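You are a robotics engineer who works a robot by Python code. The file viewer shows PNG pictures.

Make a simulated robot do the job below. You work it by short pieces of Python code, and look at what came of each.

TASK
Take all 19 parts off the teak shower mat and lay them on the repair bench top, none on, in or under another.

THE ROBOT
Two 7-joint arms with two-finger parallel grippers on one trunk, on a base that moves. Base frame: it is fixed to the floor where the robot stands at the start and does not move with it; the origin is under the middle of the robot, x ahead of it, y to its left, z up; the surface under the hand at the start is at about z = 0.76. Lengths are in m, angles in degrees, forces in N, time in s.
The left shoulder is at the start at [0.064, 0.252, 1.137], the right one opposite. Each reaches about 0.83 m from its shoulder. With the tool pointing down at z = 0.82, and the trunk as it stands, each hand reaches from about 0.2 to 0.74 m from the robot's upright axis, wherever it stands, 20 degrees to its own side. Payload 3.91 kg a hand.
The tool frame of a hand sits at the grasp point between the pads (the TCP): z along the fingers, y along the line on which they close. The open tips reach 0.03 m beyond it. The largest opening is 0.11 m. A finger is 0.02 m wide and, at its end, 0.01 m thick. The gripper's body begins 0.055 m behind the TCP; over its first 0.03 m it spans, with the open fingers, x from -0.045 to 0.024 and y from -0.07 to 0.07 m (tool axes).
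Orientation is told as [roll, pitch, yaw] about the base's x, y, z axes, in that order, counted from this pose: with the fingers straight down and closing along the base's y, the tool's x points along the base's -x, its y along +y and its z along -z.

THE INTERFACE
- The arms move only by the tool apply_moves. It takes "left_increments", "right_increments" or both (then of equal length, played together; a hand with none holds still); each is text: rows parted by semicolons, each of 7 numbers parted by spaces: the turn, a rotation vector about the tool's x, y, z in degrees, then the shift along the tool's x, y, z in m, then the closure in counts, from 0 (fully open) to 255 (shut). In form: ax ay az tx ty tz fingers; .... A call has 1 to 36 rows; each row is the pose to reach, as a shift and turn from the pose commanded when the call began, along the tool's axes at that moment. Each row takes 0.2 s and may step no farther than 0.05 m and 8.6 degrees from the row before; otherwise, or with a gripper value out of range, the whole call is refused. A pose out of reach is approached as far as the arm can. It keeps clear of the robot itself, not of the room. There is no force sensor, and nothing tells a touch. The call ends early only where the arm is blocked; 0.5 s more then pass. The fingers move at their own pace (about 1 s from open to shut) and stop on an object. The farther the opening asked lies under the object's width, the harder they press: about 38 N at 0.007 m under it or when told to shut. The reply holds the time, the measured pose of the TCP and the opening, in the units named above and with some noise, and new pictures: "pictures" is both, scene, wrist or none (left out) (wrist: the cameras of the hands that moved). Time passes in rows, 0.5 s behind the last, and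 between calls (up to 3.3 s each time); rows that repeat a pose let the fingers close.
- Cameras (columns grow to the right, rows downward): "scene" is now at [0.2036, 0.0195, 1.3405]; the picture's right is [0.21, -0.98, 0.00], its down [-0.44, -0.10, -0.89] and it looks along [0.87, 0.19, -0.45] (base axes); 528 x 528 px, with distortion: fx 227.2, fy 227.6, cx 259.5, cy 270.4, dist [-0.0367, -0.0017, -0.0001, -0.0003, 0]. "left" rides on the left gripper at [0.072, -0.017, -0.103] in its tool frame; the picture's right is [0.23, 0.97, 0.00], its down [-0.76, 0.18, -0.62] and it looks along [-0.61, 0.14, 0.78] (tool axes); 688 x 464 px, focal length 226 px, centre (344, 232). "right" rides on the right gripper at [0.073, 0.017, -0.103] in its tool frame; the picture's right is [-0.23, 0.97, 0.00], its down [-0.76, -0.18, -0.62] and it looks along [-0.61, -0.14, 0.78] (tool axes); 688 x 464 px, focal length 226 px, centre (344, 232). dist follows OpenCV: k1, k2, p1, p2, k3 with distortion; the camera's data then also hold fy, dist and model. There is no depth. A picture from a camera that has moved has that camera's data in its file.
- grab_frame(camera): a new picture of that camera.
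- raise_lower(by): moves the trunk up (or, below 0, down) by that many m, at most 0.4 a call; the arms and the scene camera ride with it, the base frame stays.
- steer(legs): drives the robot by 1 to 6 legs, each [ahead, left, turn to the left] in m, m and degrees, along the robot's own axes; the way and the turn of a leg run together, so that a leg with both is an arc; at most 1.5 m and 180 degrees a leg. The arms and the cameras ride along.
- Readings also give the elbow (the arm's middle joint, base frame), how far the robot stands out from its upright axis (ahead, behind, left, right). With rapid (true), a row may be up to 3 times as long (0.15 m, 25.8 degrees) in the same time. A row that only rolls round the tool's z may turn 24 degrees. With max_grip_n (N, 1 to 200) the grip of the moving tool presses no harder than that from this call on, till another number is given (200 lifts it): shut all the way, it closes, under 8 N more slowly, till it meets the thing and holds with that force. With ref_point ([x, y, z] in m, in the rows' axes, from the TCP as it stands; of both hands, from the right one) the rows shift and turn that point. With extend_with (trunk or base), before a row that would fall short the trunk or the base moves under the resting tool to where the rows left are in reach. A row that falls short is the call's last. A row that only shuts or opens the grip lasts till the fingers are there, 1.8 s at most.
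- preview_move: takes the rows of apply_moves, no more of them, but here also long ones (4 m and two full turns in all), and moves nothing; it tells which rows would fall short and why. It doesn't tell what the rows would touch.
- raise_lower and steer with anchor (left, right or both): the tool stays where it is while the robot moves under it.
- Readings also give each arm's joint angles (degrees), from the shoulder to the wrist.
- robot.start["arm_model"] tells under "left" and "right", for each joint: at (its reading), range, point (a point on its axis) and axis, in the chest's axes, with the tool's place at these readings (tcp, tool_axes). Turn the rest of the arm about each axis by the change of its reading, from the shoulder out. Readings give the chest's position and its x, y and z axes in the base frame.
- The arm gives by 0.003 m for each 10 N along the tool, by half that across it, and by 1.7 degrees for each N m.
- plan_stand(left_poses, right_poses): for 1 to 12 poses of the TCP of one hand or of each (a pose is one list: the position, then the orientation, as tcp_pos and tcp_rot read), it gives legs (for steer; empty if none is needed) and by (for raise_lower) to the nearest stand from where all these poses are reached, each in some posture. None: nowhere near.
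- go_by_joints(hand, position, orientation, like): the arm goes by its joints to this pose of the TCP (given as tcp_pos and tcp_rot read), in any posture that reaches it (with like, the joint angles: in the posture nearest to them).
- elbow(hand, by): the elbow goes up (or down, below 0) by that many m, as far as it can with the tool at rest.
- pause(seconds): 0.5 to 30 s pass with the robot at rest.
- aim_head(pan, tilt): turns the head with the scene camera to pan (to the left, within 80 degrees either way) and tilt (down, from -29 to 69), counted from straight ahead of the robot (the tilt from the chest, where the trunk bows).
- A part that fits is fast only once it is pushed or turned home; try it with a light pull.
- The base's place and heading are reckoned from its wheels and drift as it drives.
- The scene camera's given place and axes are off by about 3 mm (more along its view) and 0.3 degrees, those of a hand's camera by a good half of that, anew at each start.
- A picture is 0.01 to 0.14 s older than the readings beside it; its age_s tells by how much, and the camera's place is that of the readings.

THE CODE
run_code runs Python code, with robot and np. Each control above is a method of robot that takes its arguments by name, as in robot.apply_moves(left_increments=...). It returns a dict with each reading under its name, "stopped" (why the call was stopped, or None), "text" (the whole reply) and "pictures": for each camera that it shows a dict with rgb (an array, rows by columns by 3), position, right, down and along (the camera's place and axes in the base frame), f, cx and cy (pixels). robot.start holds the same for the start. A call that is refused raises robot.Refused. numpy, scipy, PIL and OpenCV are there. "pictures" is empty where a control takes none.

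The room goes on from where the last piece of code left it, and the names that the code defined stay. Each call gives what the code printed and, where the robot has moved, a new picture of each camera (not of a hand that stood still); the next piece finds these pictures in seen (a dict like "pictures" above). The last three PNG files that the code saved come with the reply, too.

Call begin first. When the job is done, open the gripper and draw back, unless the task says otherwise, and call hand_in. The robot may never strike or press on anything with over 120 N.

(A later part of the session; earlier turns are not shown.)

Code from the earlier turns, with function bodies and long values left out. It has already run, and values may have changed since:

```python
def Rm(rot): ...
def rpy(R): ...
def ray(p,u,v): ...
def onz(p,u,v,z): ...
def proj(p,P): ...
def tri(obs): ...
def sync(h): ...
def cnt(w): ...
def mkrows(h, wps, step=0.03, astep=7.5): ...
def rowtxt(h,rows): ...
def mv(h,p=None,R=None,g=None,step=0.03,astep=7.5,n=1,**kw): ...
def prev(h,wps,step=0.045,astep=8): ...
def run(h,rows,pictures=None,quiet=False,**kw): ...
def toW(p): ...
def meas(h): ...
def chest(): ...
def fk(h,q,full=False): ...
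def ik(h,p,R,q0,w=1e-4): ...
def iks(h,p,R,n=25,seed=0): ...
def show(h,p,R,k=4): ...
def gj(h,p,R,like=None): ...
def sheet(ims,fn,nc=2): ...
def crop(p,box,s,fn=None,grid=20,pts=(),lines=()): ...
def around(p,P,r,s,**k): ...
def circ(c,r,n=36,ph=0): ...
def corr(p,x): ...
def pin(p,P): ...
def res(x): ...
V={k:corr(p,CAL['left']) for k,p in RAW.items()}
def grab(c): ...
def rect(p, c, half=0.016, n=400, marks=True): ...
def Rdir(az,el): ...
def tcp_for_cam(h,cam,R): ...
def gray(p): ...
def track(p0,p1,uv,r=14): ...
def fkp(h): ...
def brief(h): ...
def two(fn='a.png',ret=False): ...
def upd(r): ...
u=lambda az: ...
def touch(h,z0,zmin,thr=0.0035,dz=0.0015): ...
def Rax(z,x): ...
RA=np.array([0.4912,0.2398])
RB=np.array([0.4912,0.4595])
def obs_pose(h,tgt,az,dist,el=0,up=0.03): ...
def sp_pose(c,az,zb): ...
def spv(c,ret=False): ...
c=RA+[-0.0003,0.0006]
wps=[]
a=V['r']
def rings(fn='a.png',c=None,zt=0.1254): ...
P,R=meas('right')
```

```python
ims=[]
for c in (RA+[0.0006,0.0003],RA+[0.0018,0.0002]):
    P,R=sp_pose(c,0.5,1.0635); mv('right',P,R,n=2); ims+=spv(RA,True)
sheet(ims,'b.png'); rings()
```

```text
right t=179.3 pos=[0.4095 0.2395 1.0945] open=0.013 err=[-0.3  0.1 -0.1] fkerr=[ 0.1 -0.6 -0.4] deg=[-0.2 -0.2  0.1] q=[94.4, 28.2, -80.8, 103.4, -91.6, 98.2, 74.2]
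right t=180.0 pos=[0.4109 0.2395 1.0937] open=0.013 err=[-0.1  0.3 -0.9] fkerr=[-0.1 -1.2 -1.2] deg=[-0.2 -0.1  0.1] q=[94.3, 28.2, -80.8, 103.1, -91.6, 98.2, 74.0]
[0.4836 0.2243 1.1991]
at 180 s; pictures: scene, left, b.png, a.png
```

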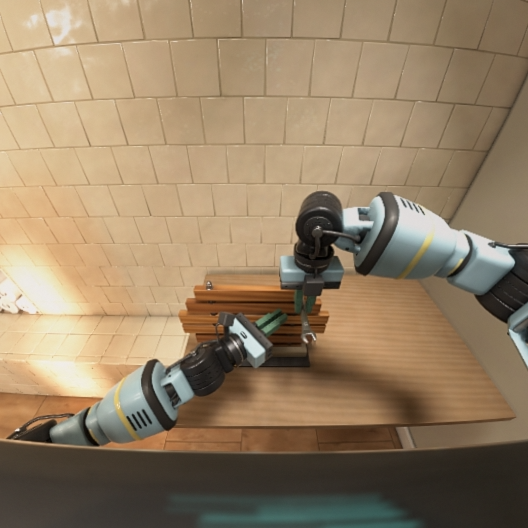

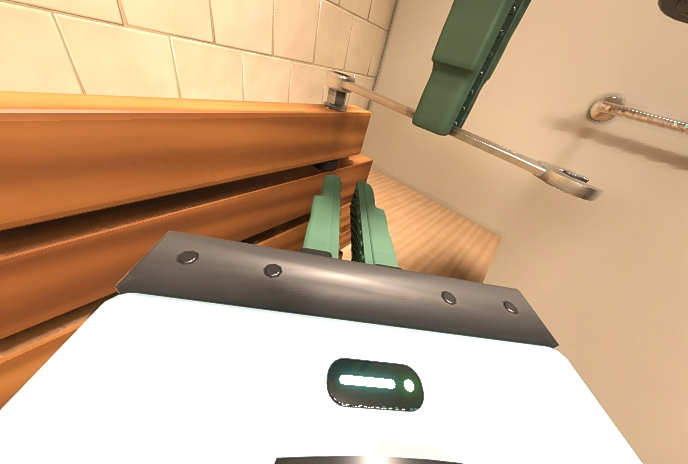

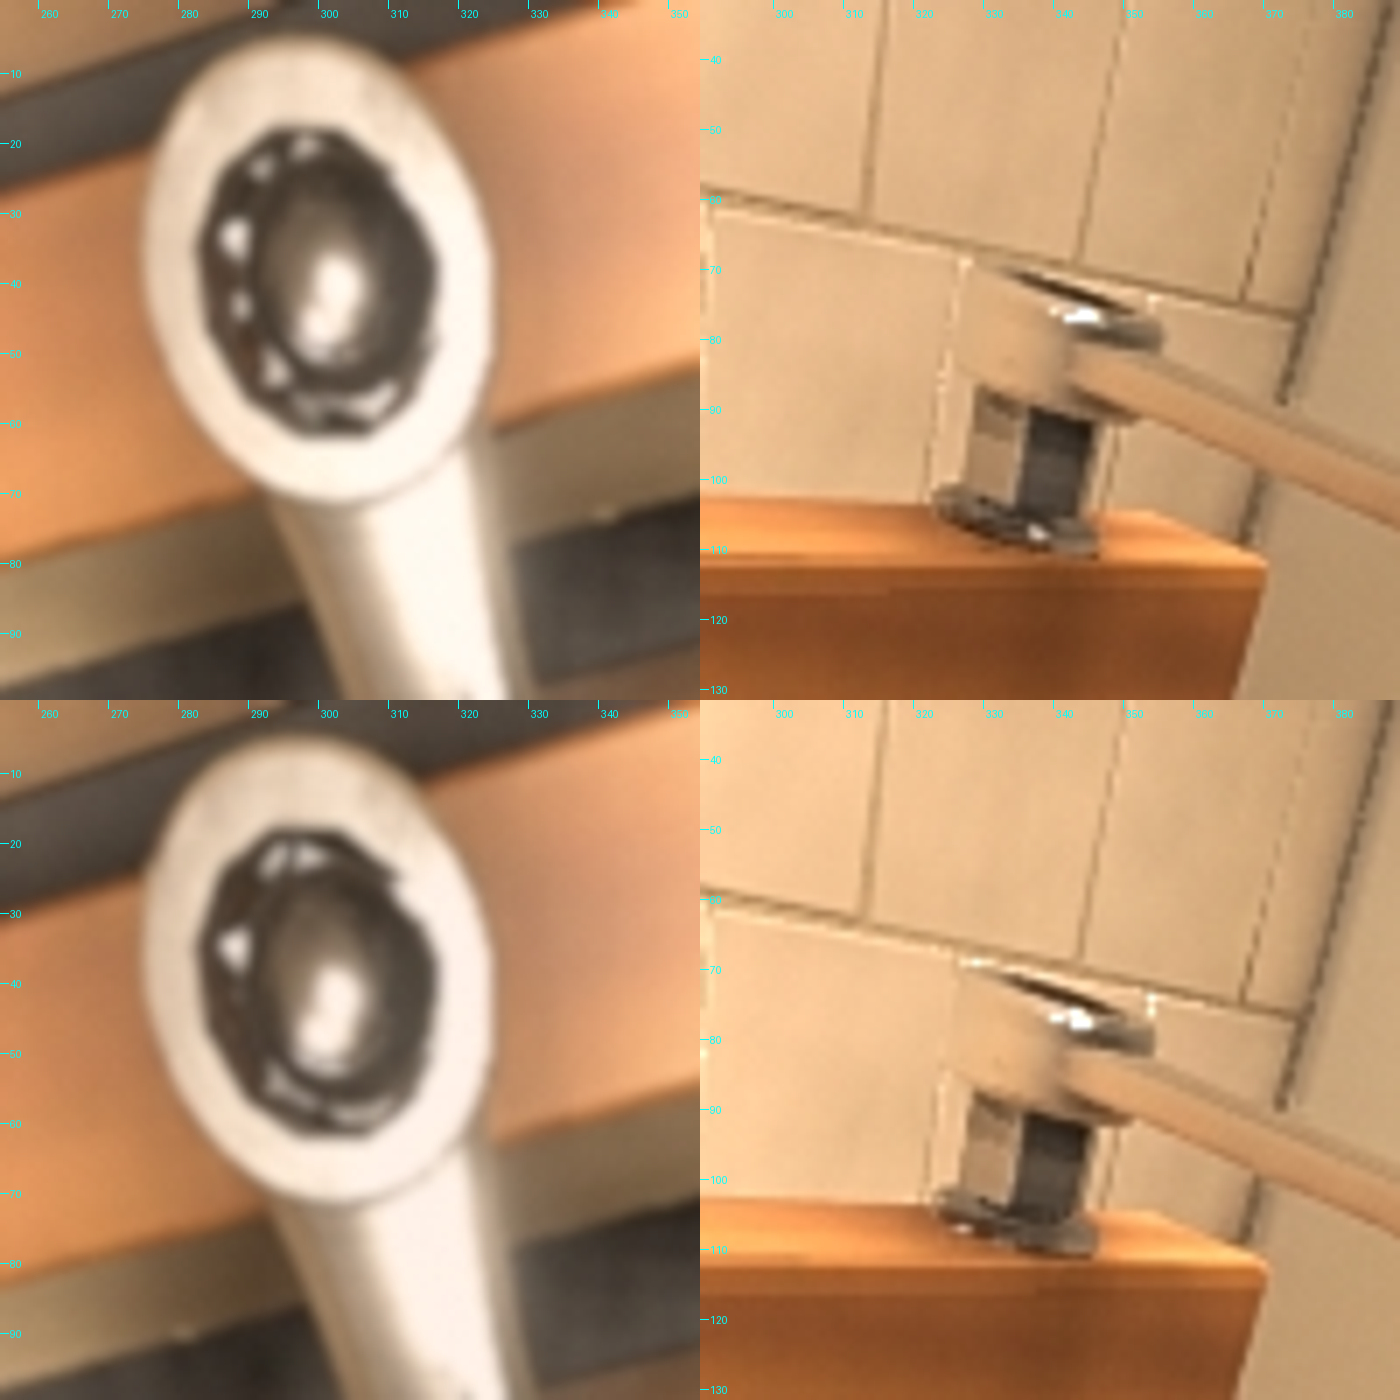

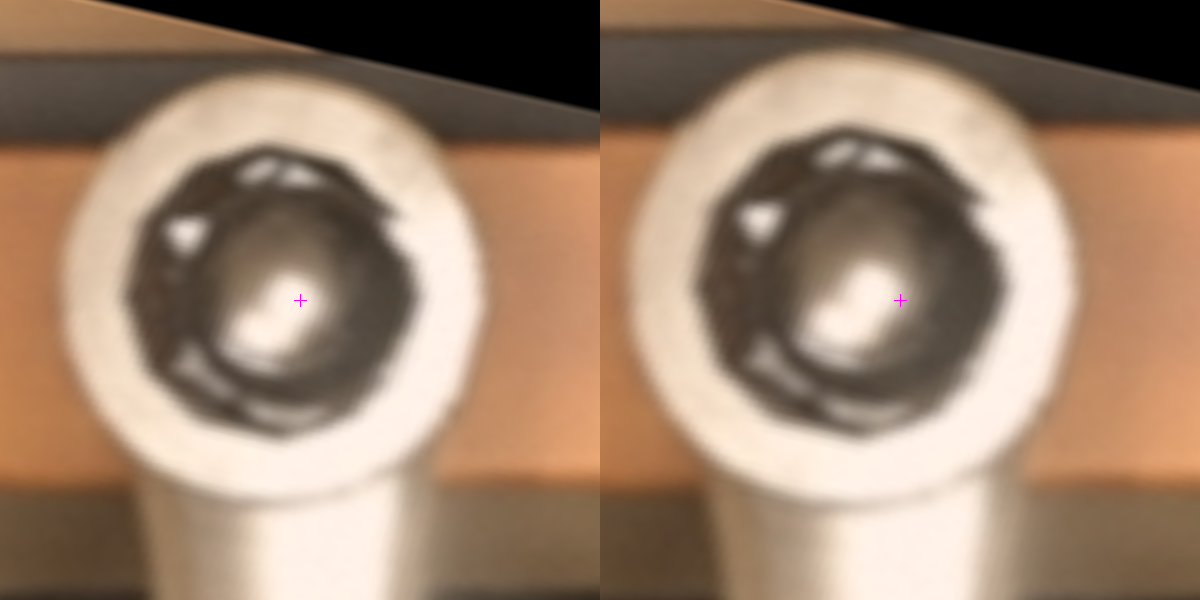

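```python
ims=[]
for c,zb in ((RA+[0.0019,0.0001],1.0625),(RA+[0.0019,0.0001],1.061)):
    P,R=sp_pose(c,0.5,zb); mv('right',P,R,n=2); ims+=spv(RA,True)
sheet(ims,'b.png'); rings()
```

```text
right t=180.7 pos=[0.4104 0.2395 1.0926] open=0.013 err=[-0.7  0.3 -1. ] fkerr=[ 0.  -0.6 -0.7] deg=[-0.3 -0.2 -0.2] q=[94.3, 28.1, -80.9, 103.1, -91.8, 98.1, 74.3]
right t=181.5 pos=[0.4107 0.2416 1.0908] open=0.013 err=[-0.4  2.4 -1.3] fkerr=[-0.2 -0.5 -1.3] deg=[-0.2 -0.2 -0.1] q=[94.1, 28.1, -81.0, 103.1, -91.9, 98.0, 74.2]
[0.4825 0.2256 1.1959]
at 182 s; pictures: scene, left, b.png, a.png
```

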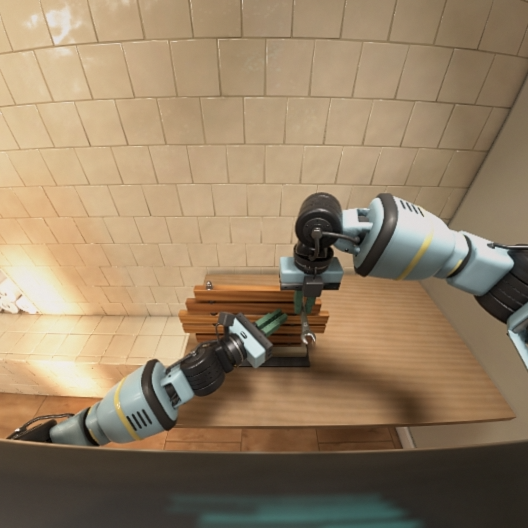

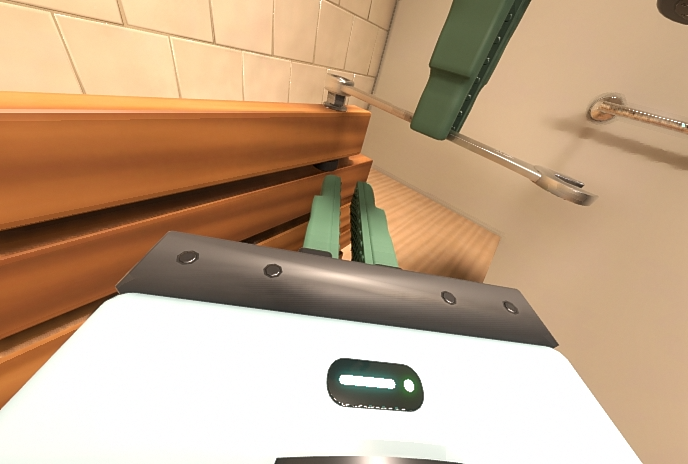

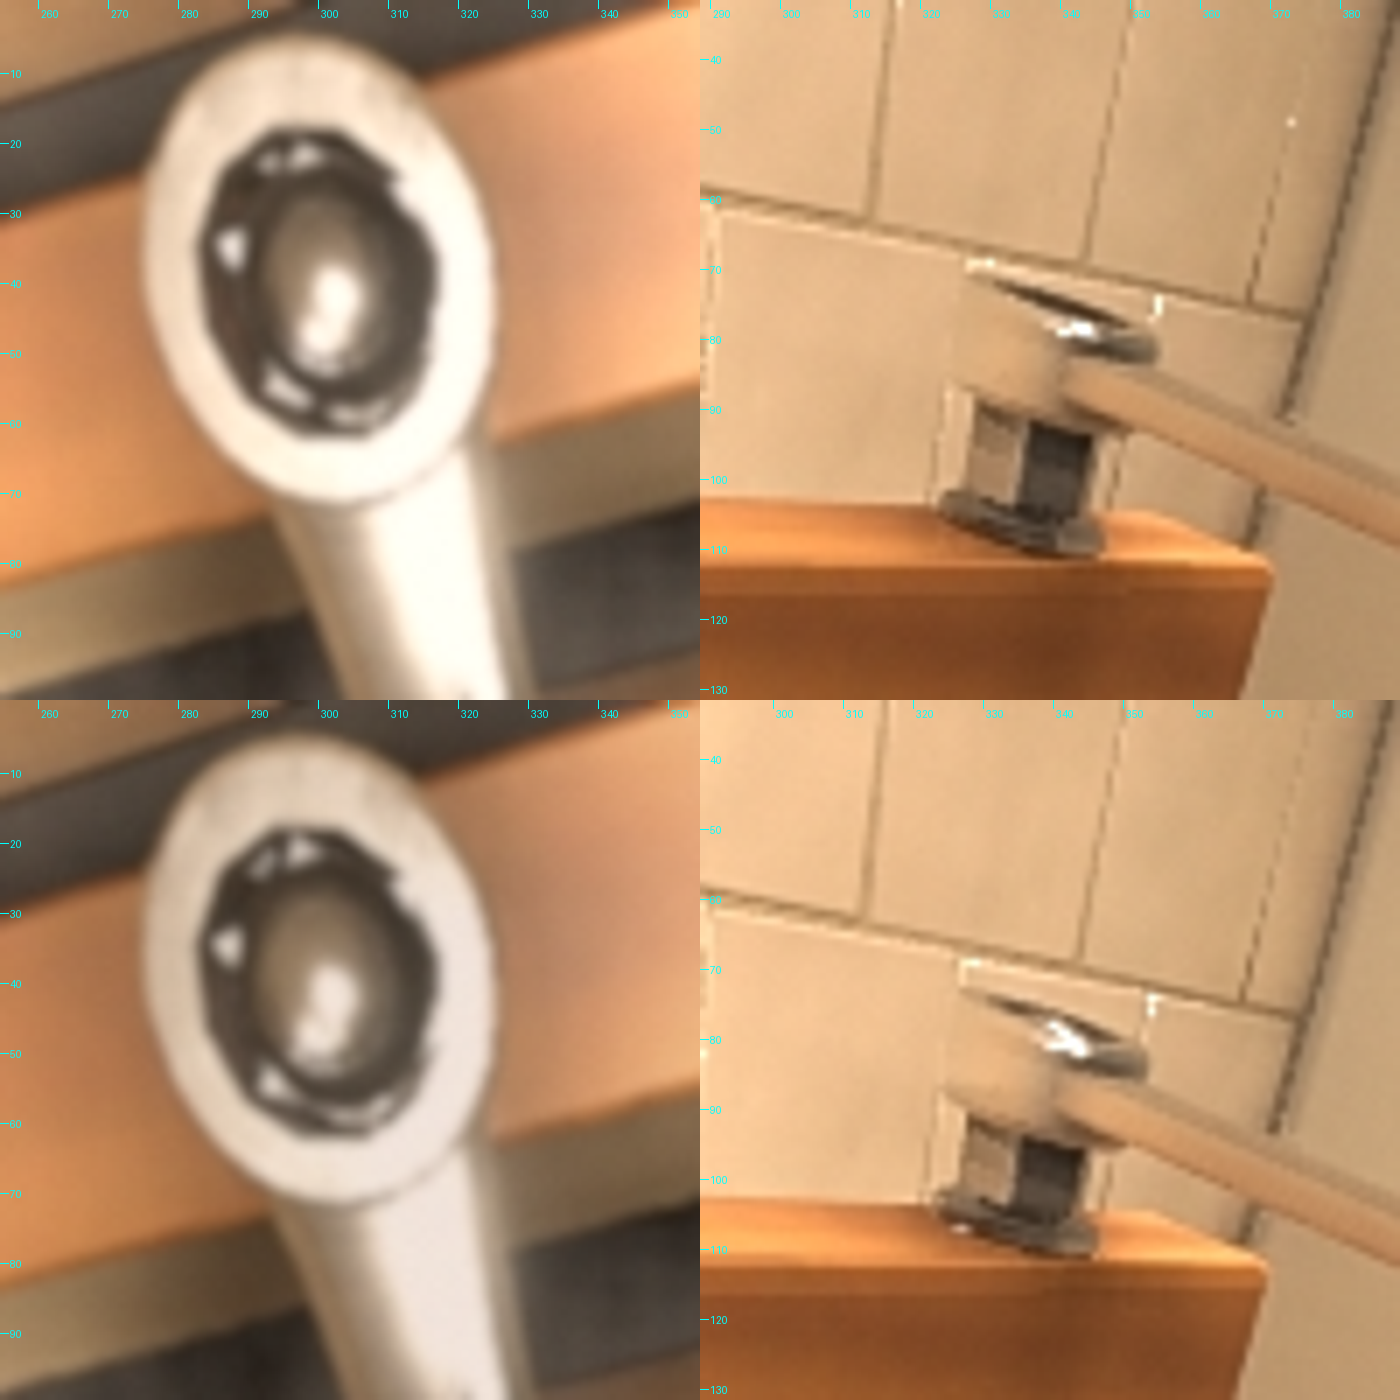

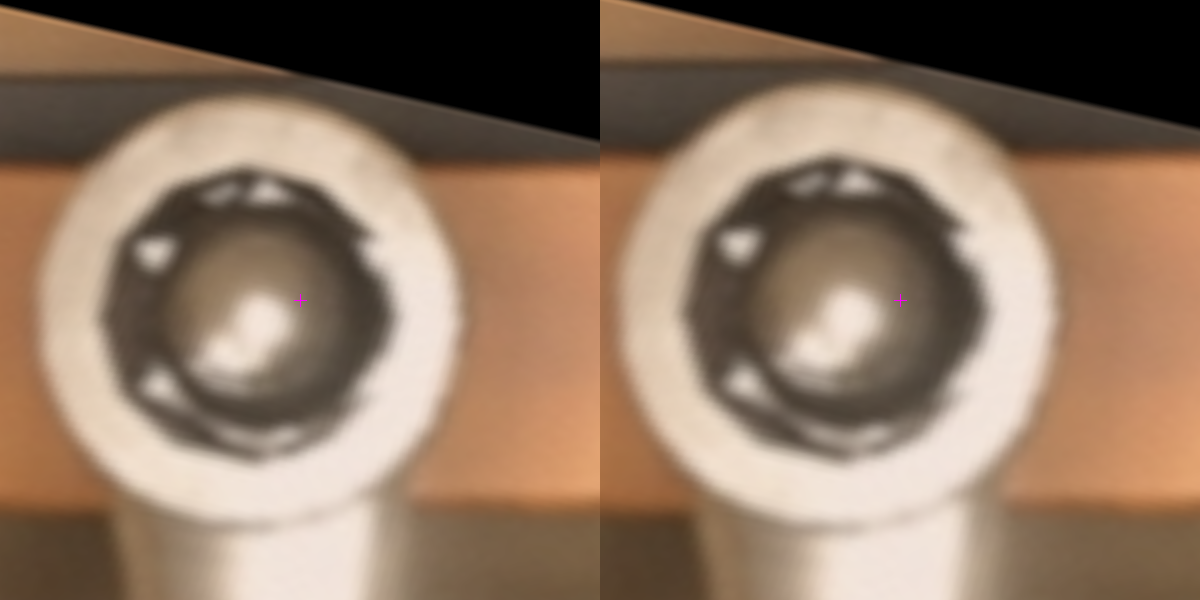

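```python
cA=RA+[0.0019,0.0001]
P,R=sp_pose(cA,0.5,1.0555); mv('right',P,R,step=0.002); ims=spv(RA,True); V['l0']=V['l']
def arc(c,a0,a1,zb,d=1.5):
    n=int(np.ceil(abs(a1-a0)/d)); return [(*sp_pose(c,a0+(a1-a0)*i/n,zb),255) for i in range(1,n+1)]
run('right',arc(cA,0.5,4,1.0555))
run('right',arc(cA,4,8,1.0555)); ims+=spv(RA,True)
sheet(ims,'b.png')
```

```text
right t=182.3 pos=[0.41   0.2393 1.0875] open=0.013 err=[-1.1  0.1  0.9] fkerr=[ 0.1 -0.5  0.1] deg=[-0.2 -0.2 -0. ] q=[93.7, 28.2, -81.2, 103.2, -92.4, 97.6, 74.0]
right t=183.2 pos=[0.4098 0.2359 1.0878] open=0.013 err=[-1.5  1.7  1.2] fkerr=[-1.3  1.4  0.6] deg=[ 0.1  0.2 -0.5] q=[93.5, 29.0, -81.0, 103.4, -91.9, 97.5, 70.6]
right t=184.1 pos=[0.4102 0.2286 1.0871] open=0.013 err=[-1.7  0.1  0.5] fkerr=[-0.4  0.3  1.5] deg=[0.4 0.2 0.3] q=[93.5, 30.1, -80.8, 103.8, -91.9, 97.3, 65.1]
at 184 s; pictures: scene, right, left, b.png
```

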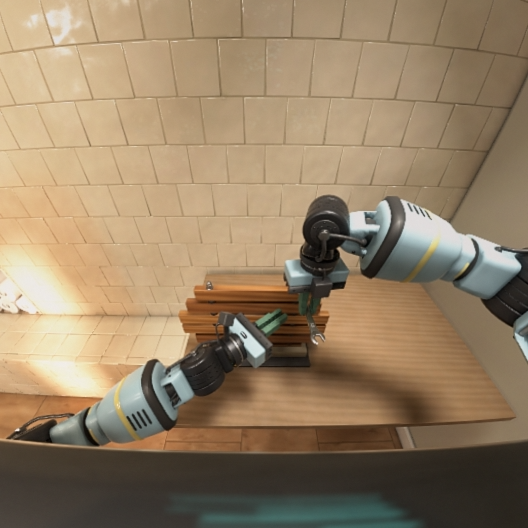

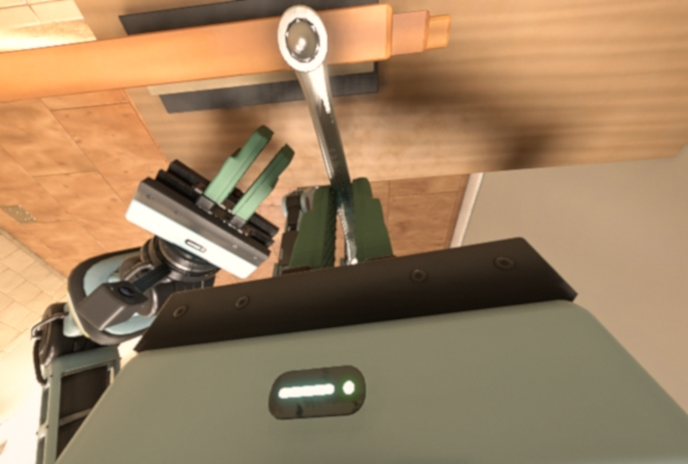

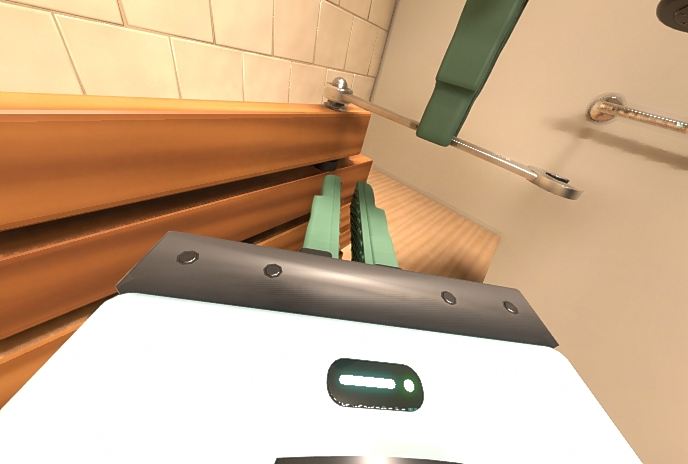

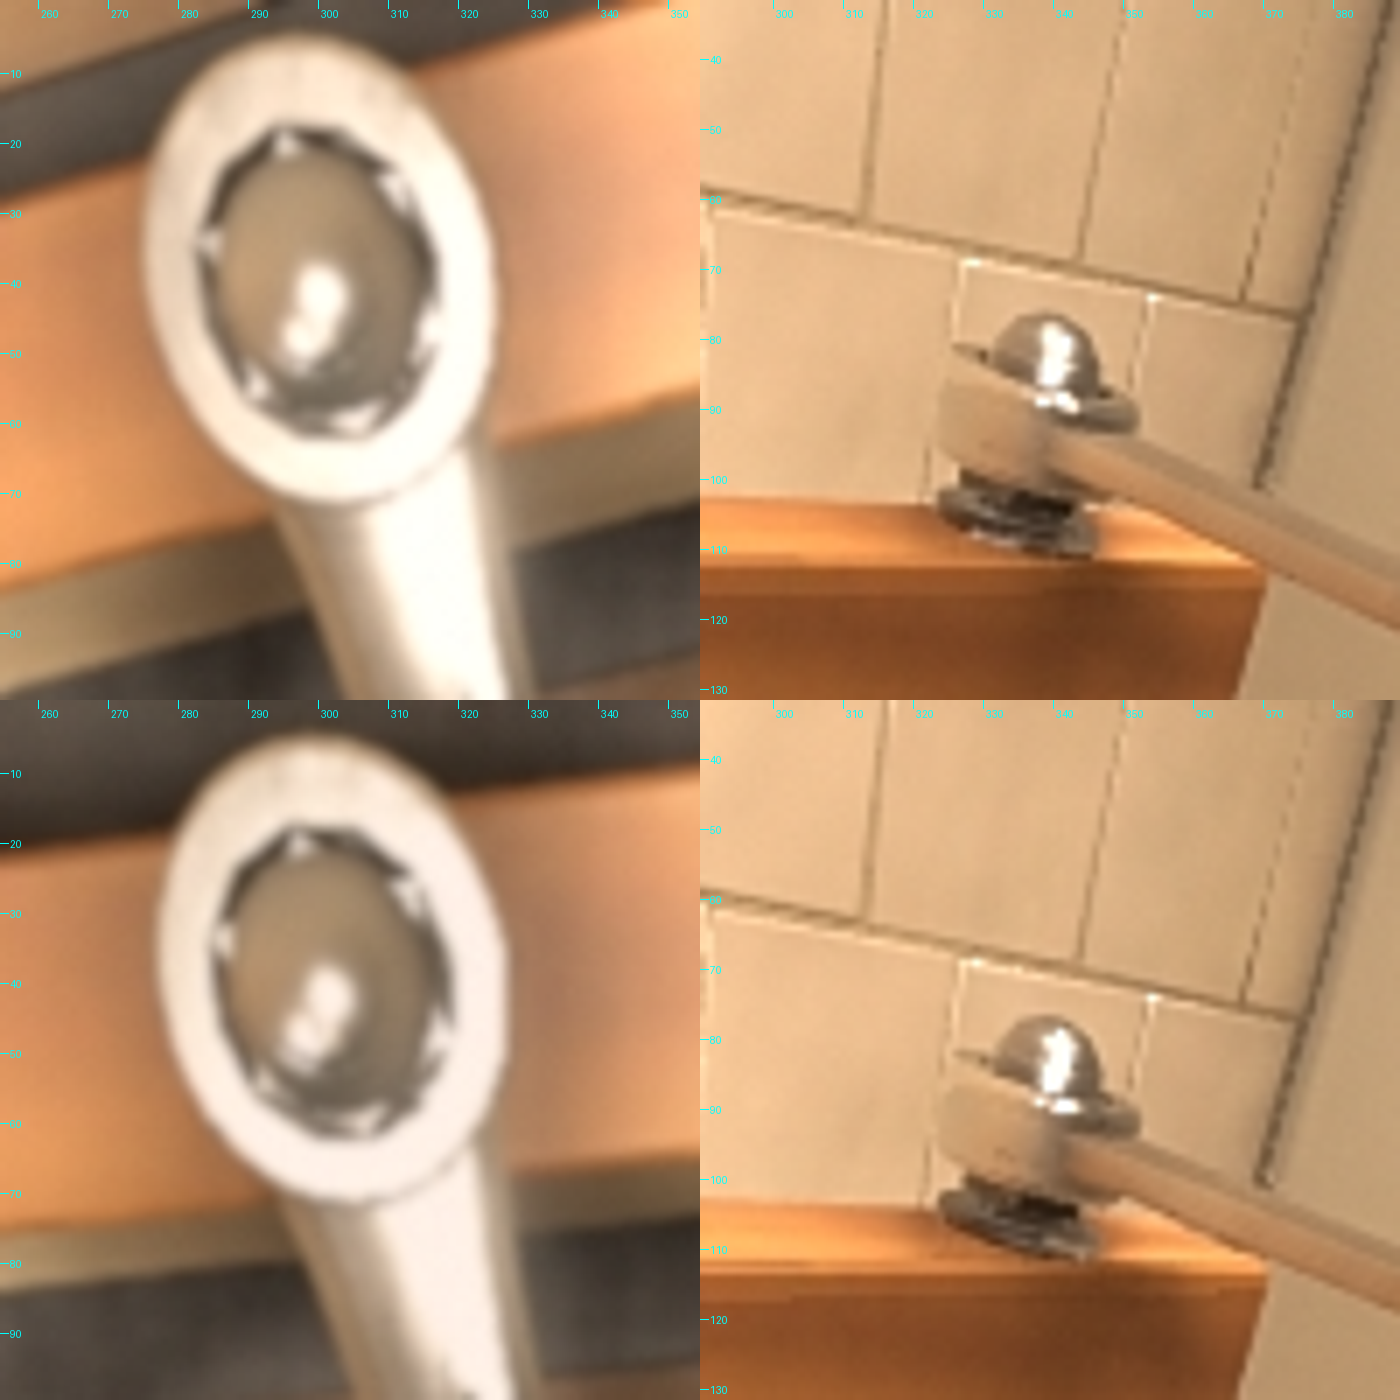

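```python
run('right',arc(cA,8,30,1.0555,2))
run('right',arc(cA,30,60,1.0557,3)); ims=spv(RA,True)
run('right',arc(cA,60,90,1.056,3))
run('right',arc(cA,90,120.5,1.056,3)); ims+=spv(RA,True)
sheet(ims,'b.png')
```

```text
right t=186.9 pos=[0.4228 0.198  1.0863] open=0.013 err=[ 0.8 -0.9 -0.3] fkerr=[0.2 0.1 1.3] deg=[-0.1 -0.1  0.4] q=[93.5, 33.9, -80.7, 103.4, -92.0, 97.4, 38.6]
right t=189.4 pos=[0.4515 0.17   1.0865] open=0.013 err=[-0.6  1.1 -0.3] fkerr=[-0.   1.1 -0.2] deg=[0.3 0.1 0.5] q=[93.5, 35.8, -80.6, 97.7, -92.5, 96.9, 0.9]
right t=191.9 pos=[0.4929 0.1593 1.087 ] open=0.013 err=[-0.2  1.4 -0.1] fkerr=[-0.2  0.9 -0.2] deg=[0.2 0.2 0.2] q=[94.3, 32.9, -81.1, 87.0, -93.2, 96.7, -36.5]
right t=194.6 pos=[0.5334 0.1697 1.0865] open=0.013 err=[-1.4  0.4 -0.6] fkerr=[-0.1  0.2  0.3] deg=[ 0.3  0.1 -0. ] q=[95.4, 26.3, -81.9, 73.7, -93.9, 95.9, -73.4]
at 195 s; pictures: scene, right, left, b.png
```

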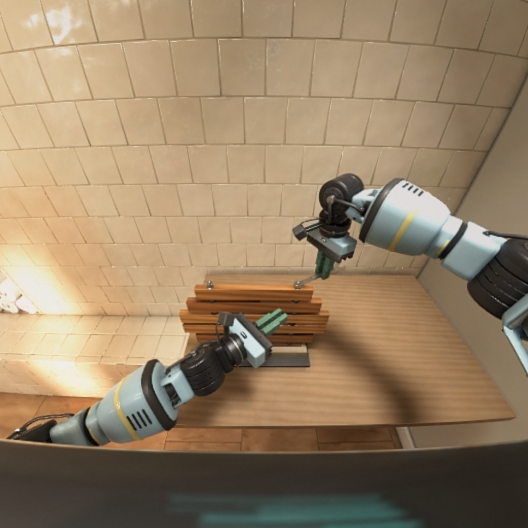

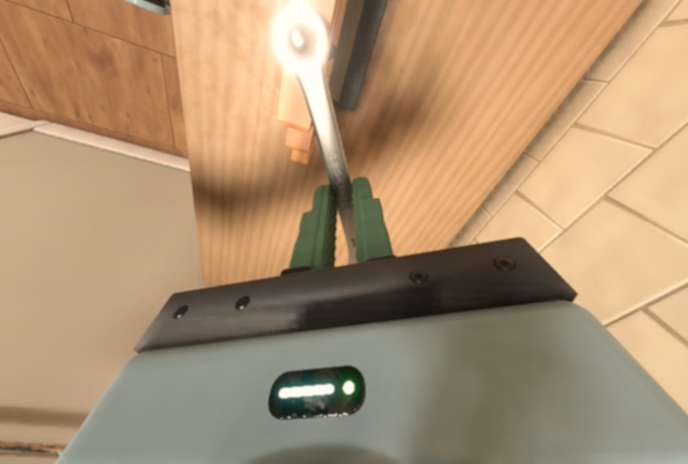

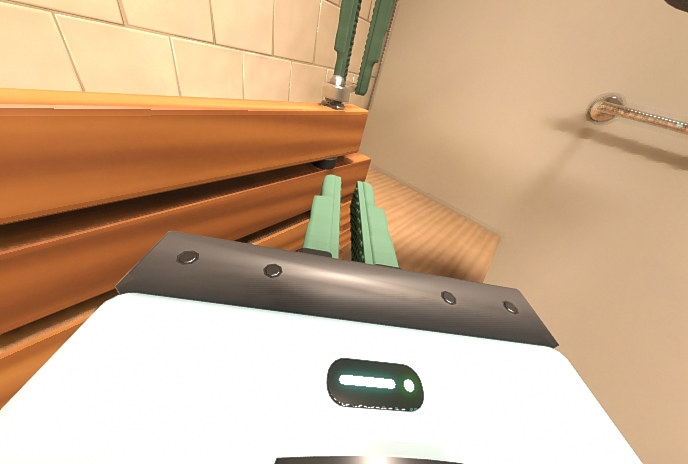

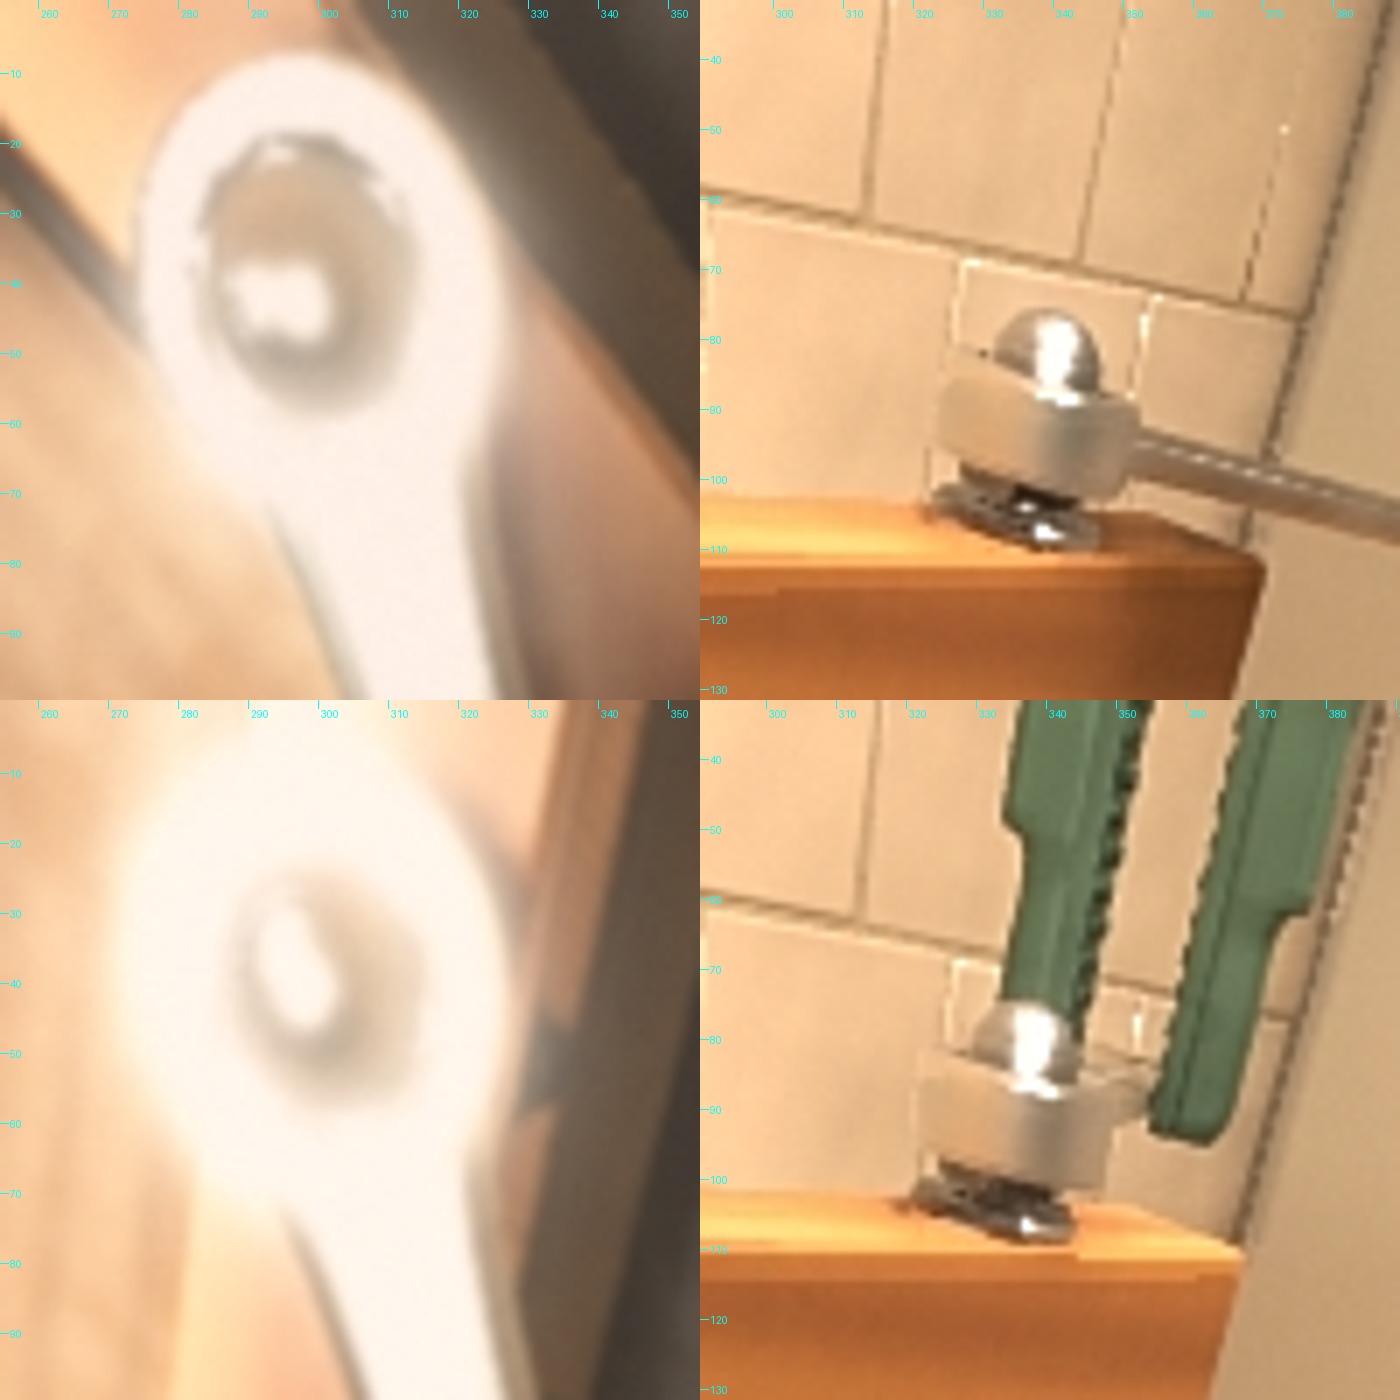

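```python
cA2=RA+[0.0,-0.0005]
P,R=sp_pose(cA2,119.5,1.056); mv('right',P,R,n=2); ims=spv(RA,True)
P,R=sp_pose(cA2,119.5,1.07); mv('right',P,R,step=0.003)
P,R=sp_pose(cA2,119.5,1.095); mv('right',P,R,step=0.008); ims+=spv(RA,True)
sheet(ims,'b.png')
```

```text
right t=195.3 pos=[0.532  0.1693 1.0869] open=0.013 err=[ 0.4  1.3 -0.2] fkerr=[0.3 1.2 0.7] deg=[0.1 0.2 0. ] q=[95.4, 26.7, -81.9, 74.6, -93.8, 96.0, -71.9]
right t=196.6 pos=[0.5312 0.1698 1.099 ] open=0.013 err=[-0.4  1.9 -2.1] fkerr=[-0.1  1.4 -1.7] deg=[0.1 0.2 0. ] q=[96.4, 26.5, -81.5, 74.4, -93.2, 97.2, -72.0]
right t=197.8 pos=[0.5321 0.1676 1.1273] open=0.0129 err=[ 0.5 -0.4  1.2] fkerr=[ 1.  -0.2 -0.7] deg=[0.  0.1 0.1] q=[98.7, 26.1, -80.6, 73.4, -92.0, 99.6, -72.4]
at 198 s; pictures: scene, right, left, b.png
```

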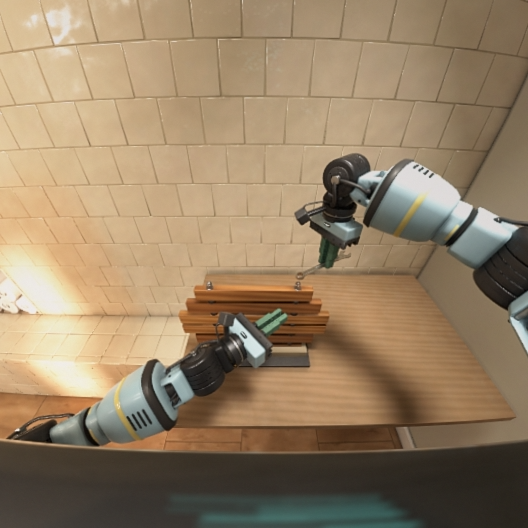

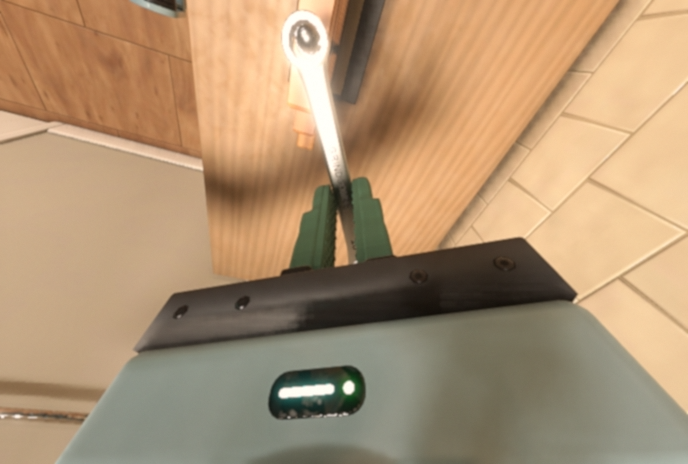

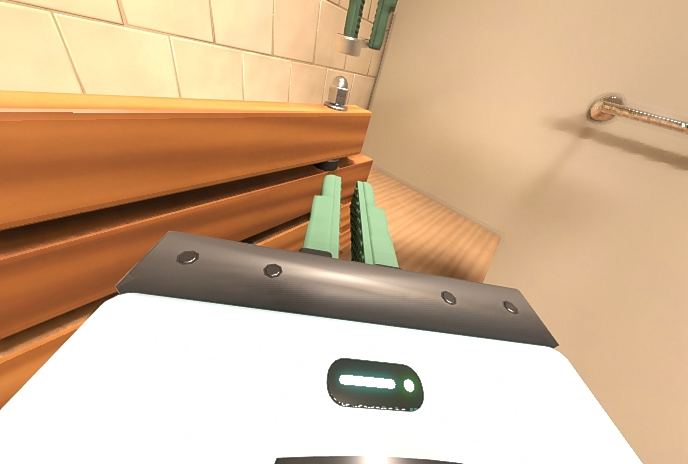

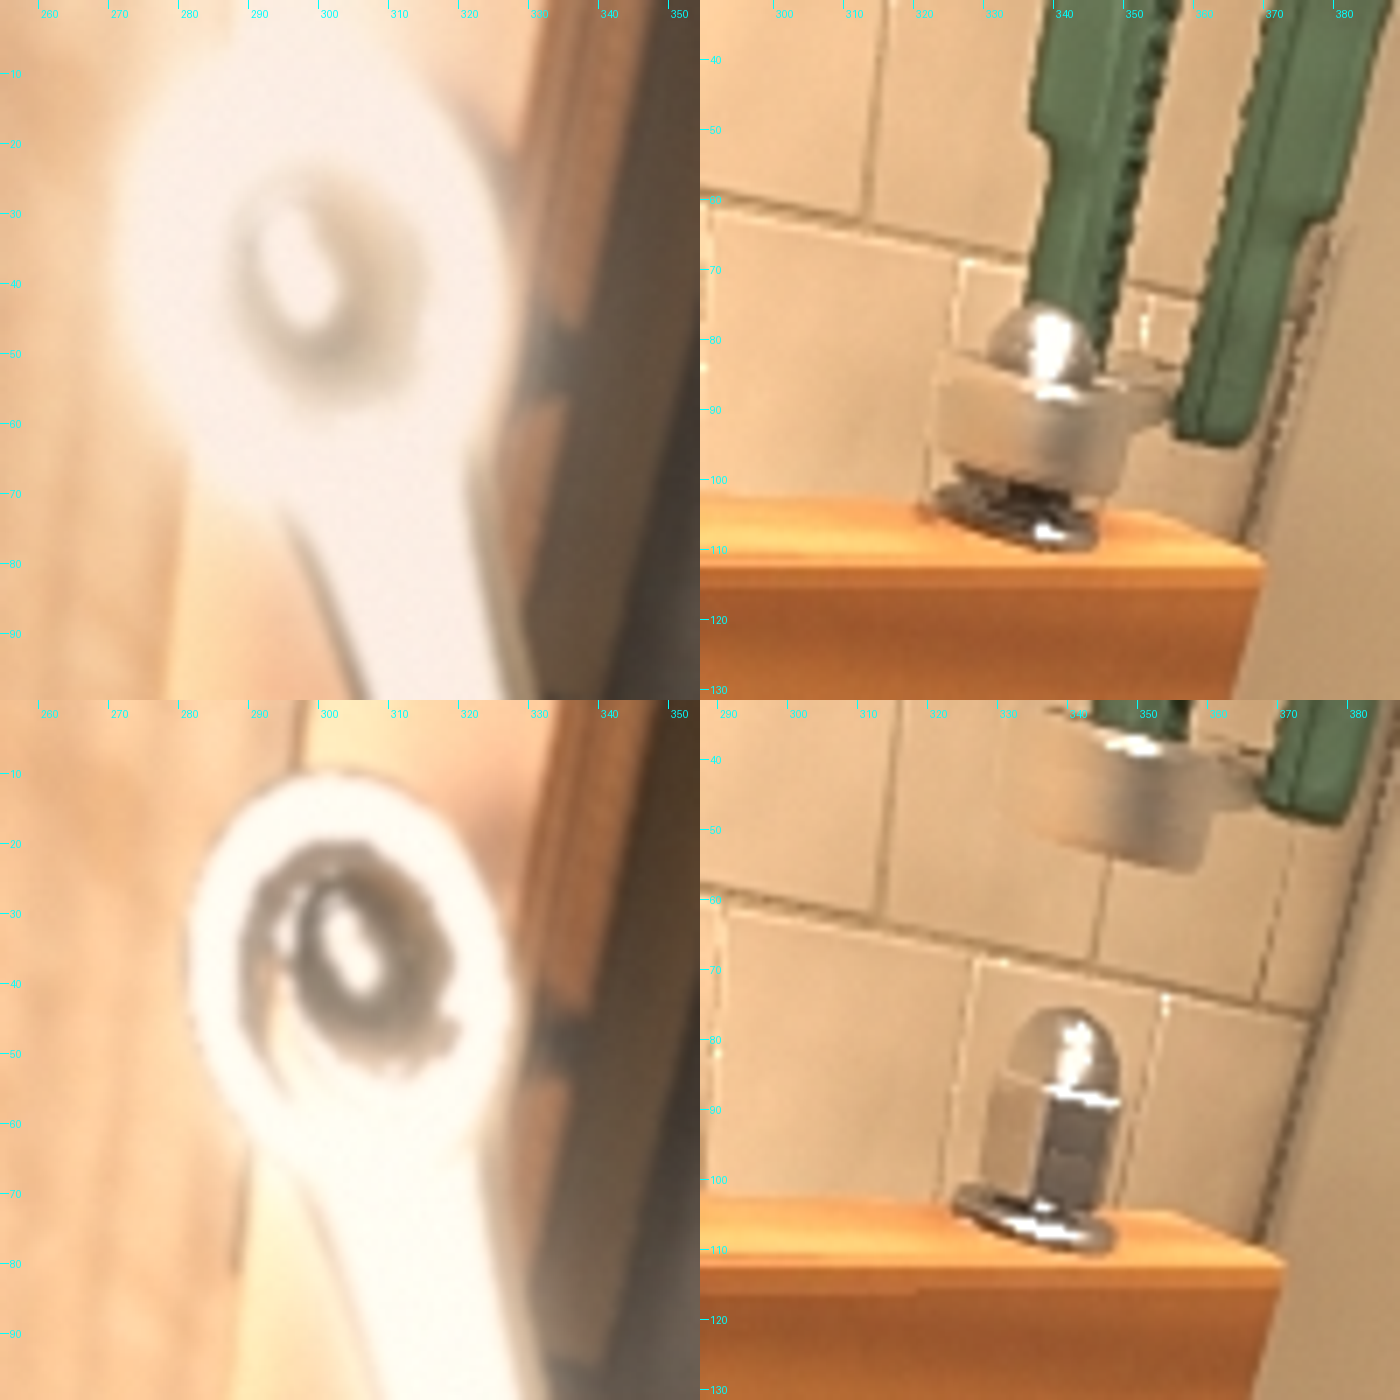

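```python
PoB,Ro=obs_pose('left',np.r_[RB,1.06],-50,0.195)
mv('left',PoB,Ro)
P,R=sp_pose(RA,119.5,1.11); mv('right',P,R)
P,R=sp_pose(RA+[0,0.03],60,1.11); mv('right',P,R)
cL=np.array([0.4912,0.425])
P,R=sp_pose(cL,0,1.11); mv('right',P,R)
P,R=sp_pose(cL,0,1.07); mv('right',P,R,step=0.01)
def sideview(fn='b.png'):
    V['l']=grab('left'); P,R=meas('right')
    return crop(V['l'],(310,20,640,220),4,fn,lines=[[P+R@np.array([x,0,0.027]) for x in(0.092,-0.075)]])
a=sideview(None)
P,R=sp_pose(cL,0,1.0528); mv('right',P,R,step=0.003)
P,R=sp_pose(cL,0,1.065); mv('right',P,R,step=0.004)
sheet([a,sideview(None)],'b.png',1)
```

```text
left t=199.9 pos=[0.4192 0.5191 1.0159] open=0.0093 err=[-0.2 -0.3 -1.9] fkerr=[-0.6 -0.7 -1.3] deg=[-0.  -0.  -0.1] q=[18.2, 54.5, -37.1, 114.8, -16.3, 9.6, -115.7]
right t=200.6 pos=[0.5319 0.1674 1.1414] open=0.0129 err=[ 0.4 -1.   0.3] fkerr=[-1.7 -1.3  1. ] deg=[0.1 0.2 0.1] q=[100.0, 26.0, -80.0, 73.2, -91.1, 101.1, -72.3]
right t=202.5 pos=[0.4489 0.1996 1.1408] open=0.0129 err=[-1.3  0.8 -0.3] fkerr=[ 0.2 -0.9 -0.3] deg=[-0.2 -0.1 -0.1] q=[99.6, 30.9, -79.7, 95.3, -87.6, 101.0, 4.8]
right t=204.7 pos=[0.4114 0.4246 1.1412] open=0.0129 err=[ 2.2 -0.4  0.1] fkerr=[ 2.8 -2.3 -0.5] deg=[-0.1 -0.   0.2] q=[102.0, -3.1, -82.1, 75.2, -87.8, 98.6, 78.6]
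right t=206.1 pos=[0.4084 0.4244 1.1018] open=0.0129 err=[-0.8 -0.6  0.7] fkerr=[ 0.2 -2.5  0.5] deg=[-0.1  0.1  0.2] q=[98.6, -2.3, -84.7, 77.4, -90.4, 95.4, 79.4]
right t=207.8 pos=[0.409  0.4251 1.0842] open=0.013 err=[-0.2  0.1  0.3] fkerr=[ 2.  -2.5  0. ] deg=[-0.2 -0.1  0.2] q=[97.1, -2.3, -85.9, 77.2, -91.7, 94.0, 79.1]
right t=209.0 pos=[0.4089 0.4252 1.0951] open=0.013 err=[-0.3  0.2 -1. ] fkerr=[ 1.9 -1.1 -1.8] deg=[-0.1  0.1  0.3] q=[98.0, -2.6, -85.2, 76.7, -90.8, 94.8, 79.0]
at 209 s; pictures: scene, right, left, b.png
```

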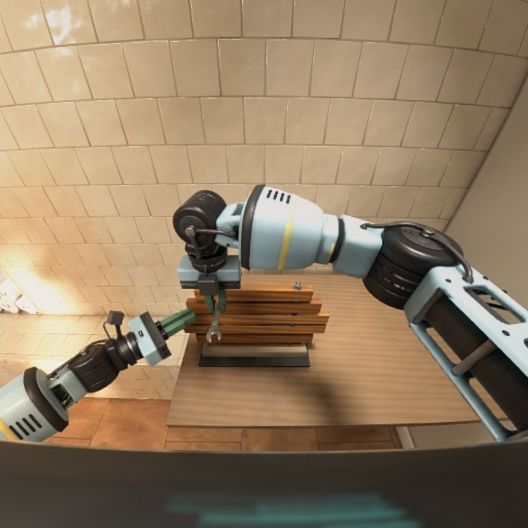

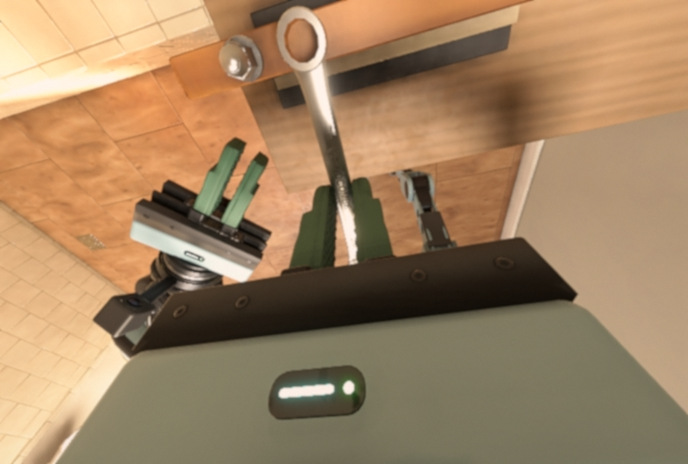

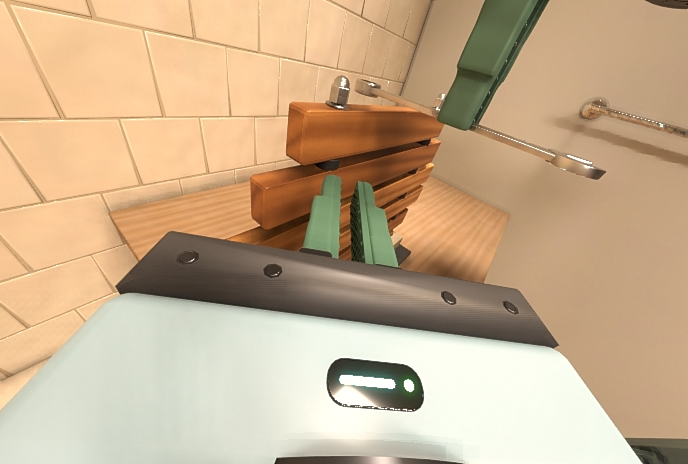

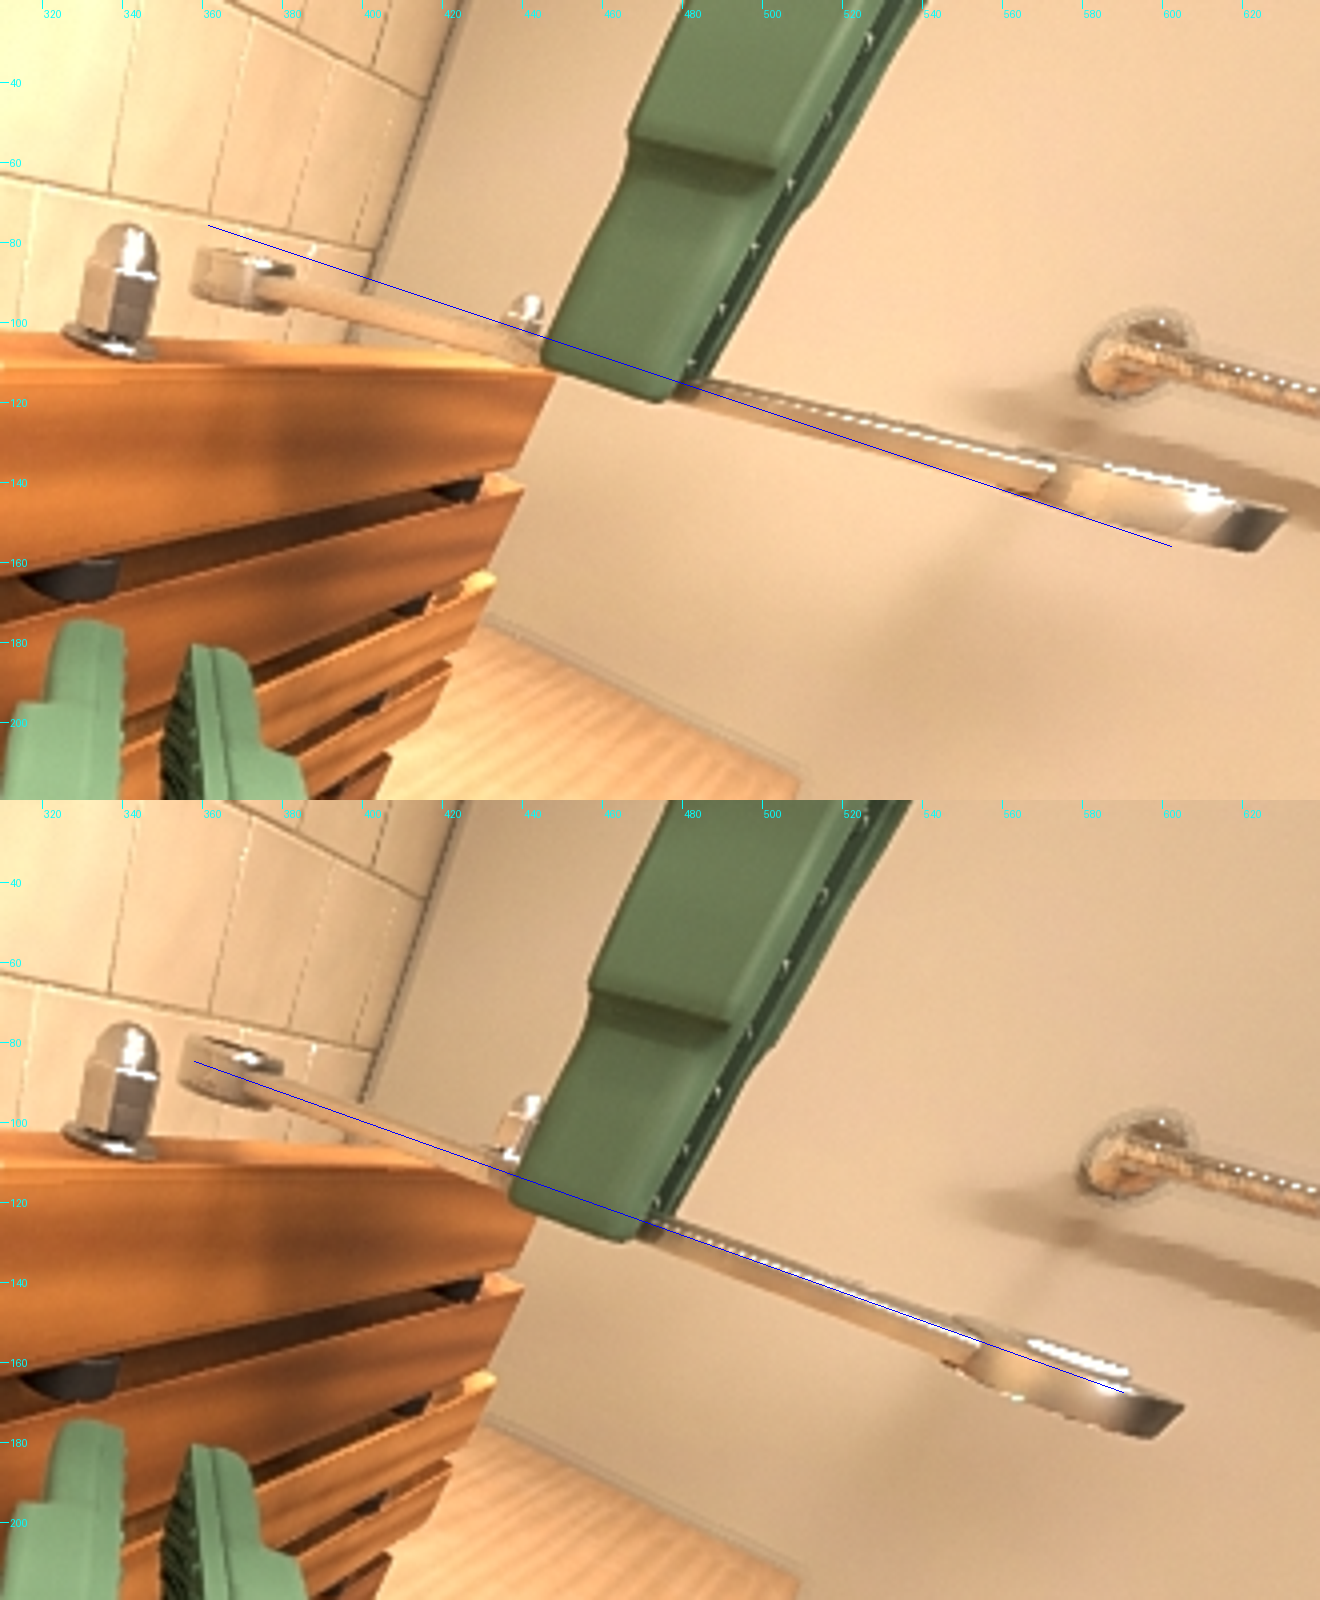

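```python
P,R=sp_pose(cL,0,1.085); mv('right',P,R,step=0.01)
P,R=sp_pose(RB,0,1.085); mv('right',P,R,step=0.015)
P,R=sp_pose(RB,0,1.078); mv('right',P,R,step=0.005)
ims=spv(RB,True); sheet(ims,'b.png'); rings(c=RB)
```

```text
right t=209.8 pos=[0.4104 0.4257 1.115 ] open=0.013 err=[ 1.2  0.7 -1.1] fkerr=[ 2.6 -1.5 -1.5] deg=[-0.1  0.1  0.3] q=[99.8, -2.8, -83.9, 76.1, -89.4, 96.5, 78.8]
right t=210.8 pos=[0.4087 0.4604 1.1155] open=0.013 err=[-0.5  0.9 -0.6] fkerr=[ 1.7 -1.1 -1.2] deg=[-0.2  0.1  0.2] q=[100.3, -9.2, -84.2, 68.5, -89.7, 96.2, 77.6]
right t=211.7 pos=[0.4097 0.4604 1.1085] open=0.013 err=[ 0.5  0.9 -0.6] fkerr=[ 1.6 -0.6 -0.6] deg=[-0.1  0.1  0.2] q=[99.7, -9.2, -84.6, 68.6, -90.1, 95.6, 77.6]
[0.4831 0.4458 1.2121]
at 212 s; pictures: scene, right, b.png, a.png
```

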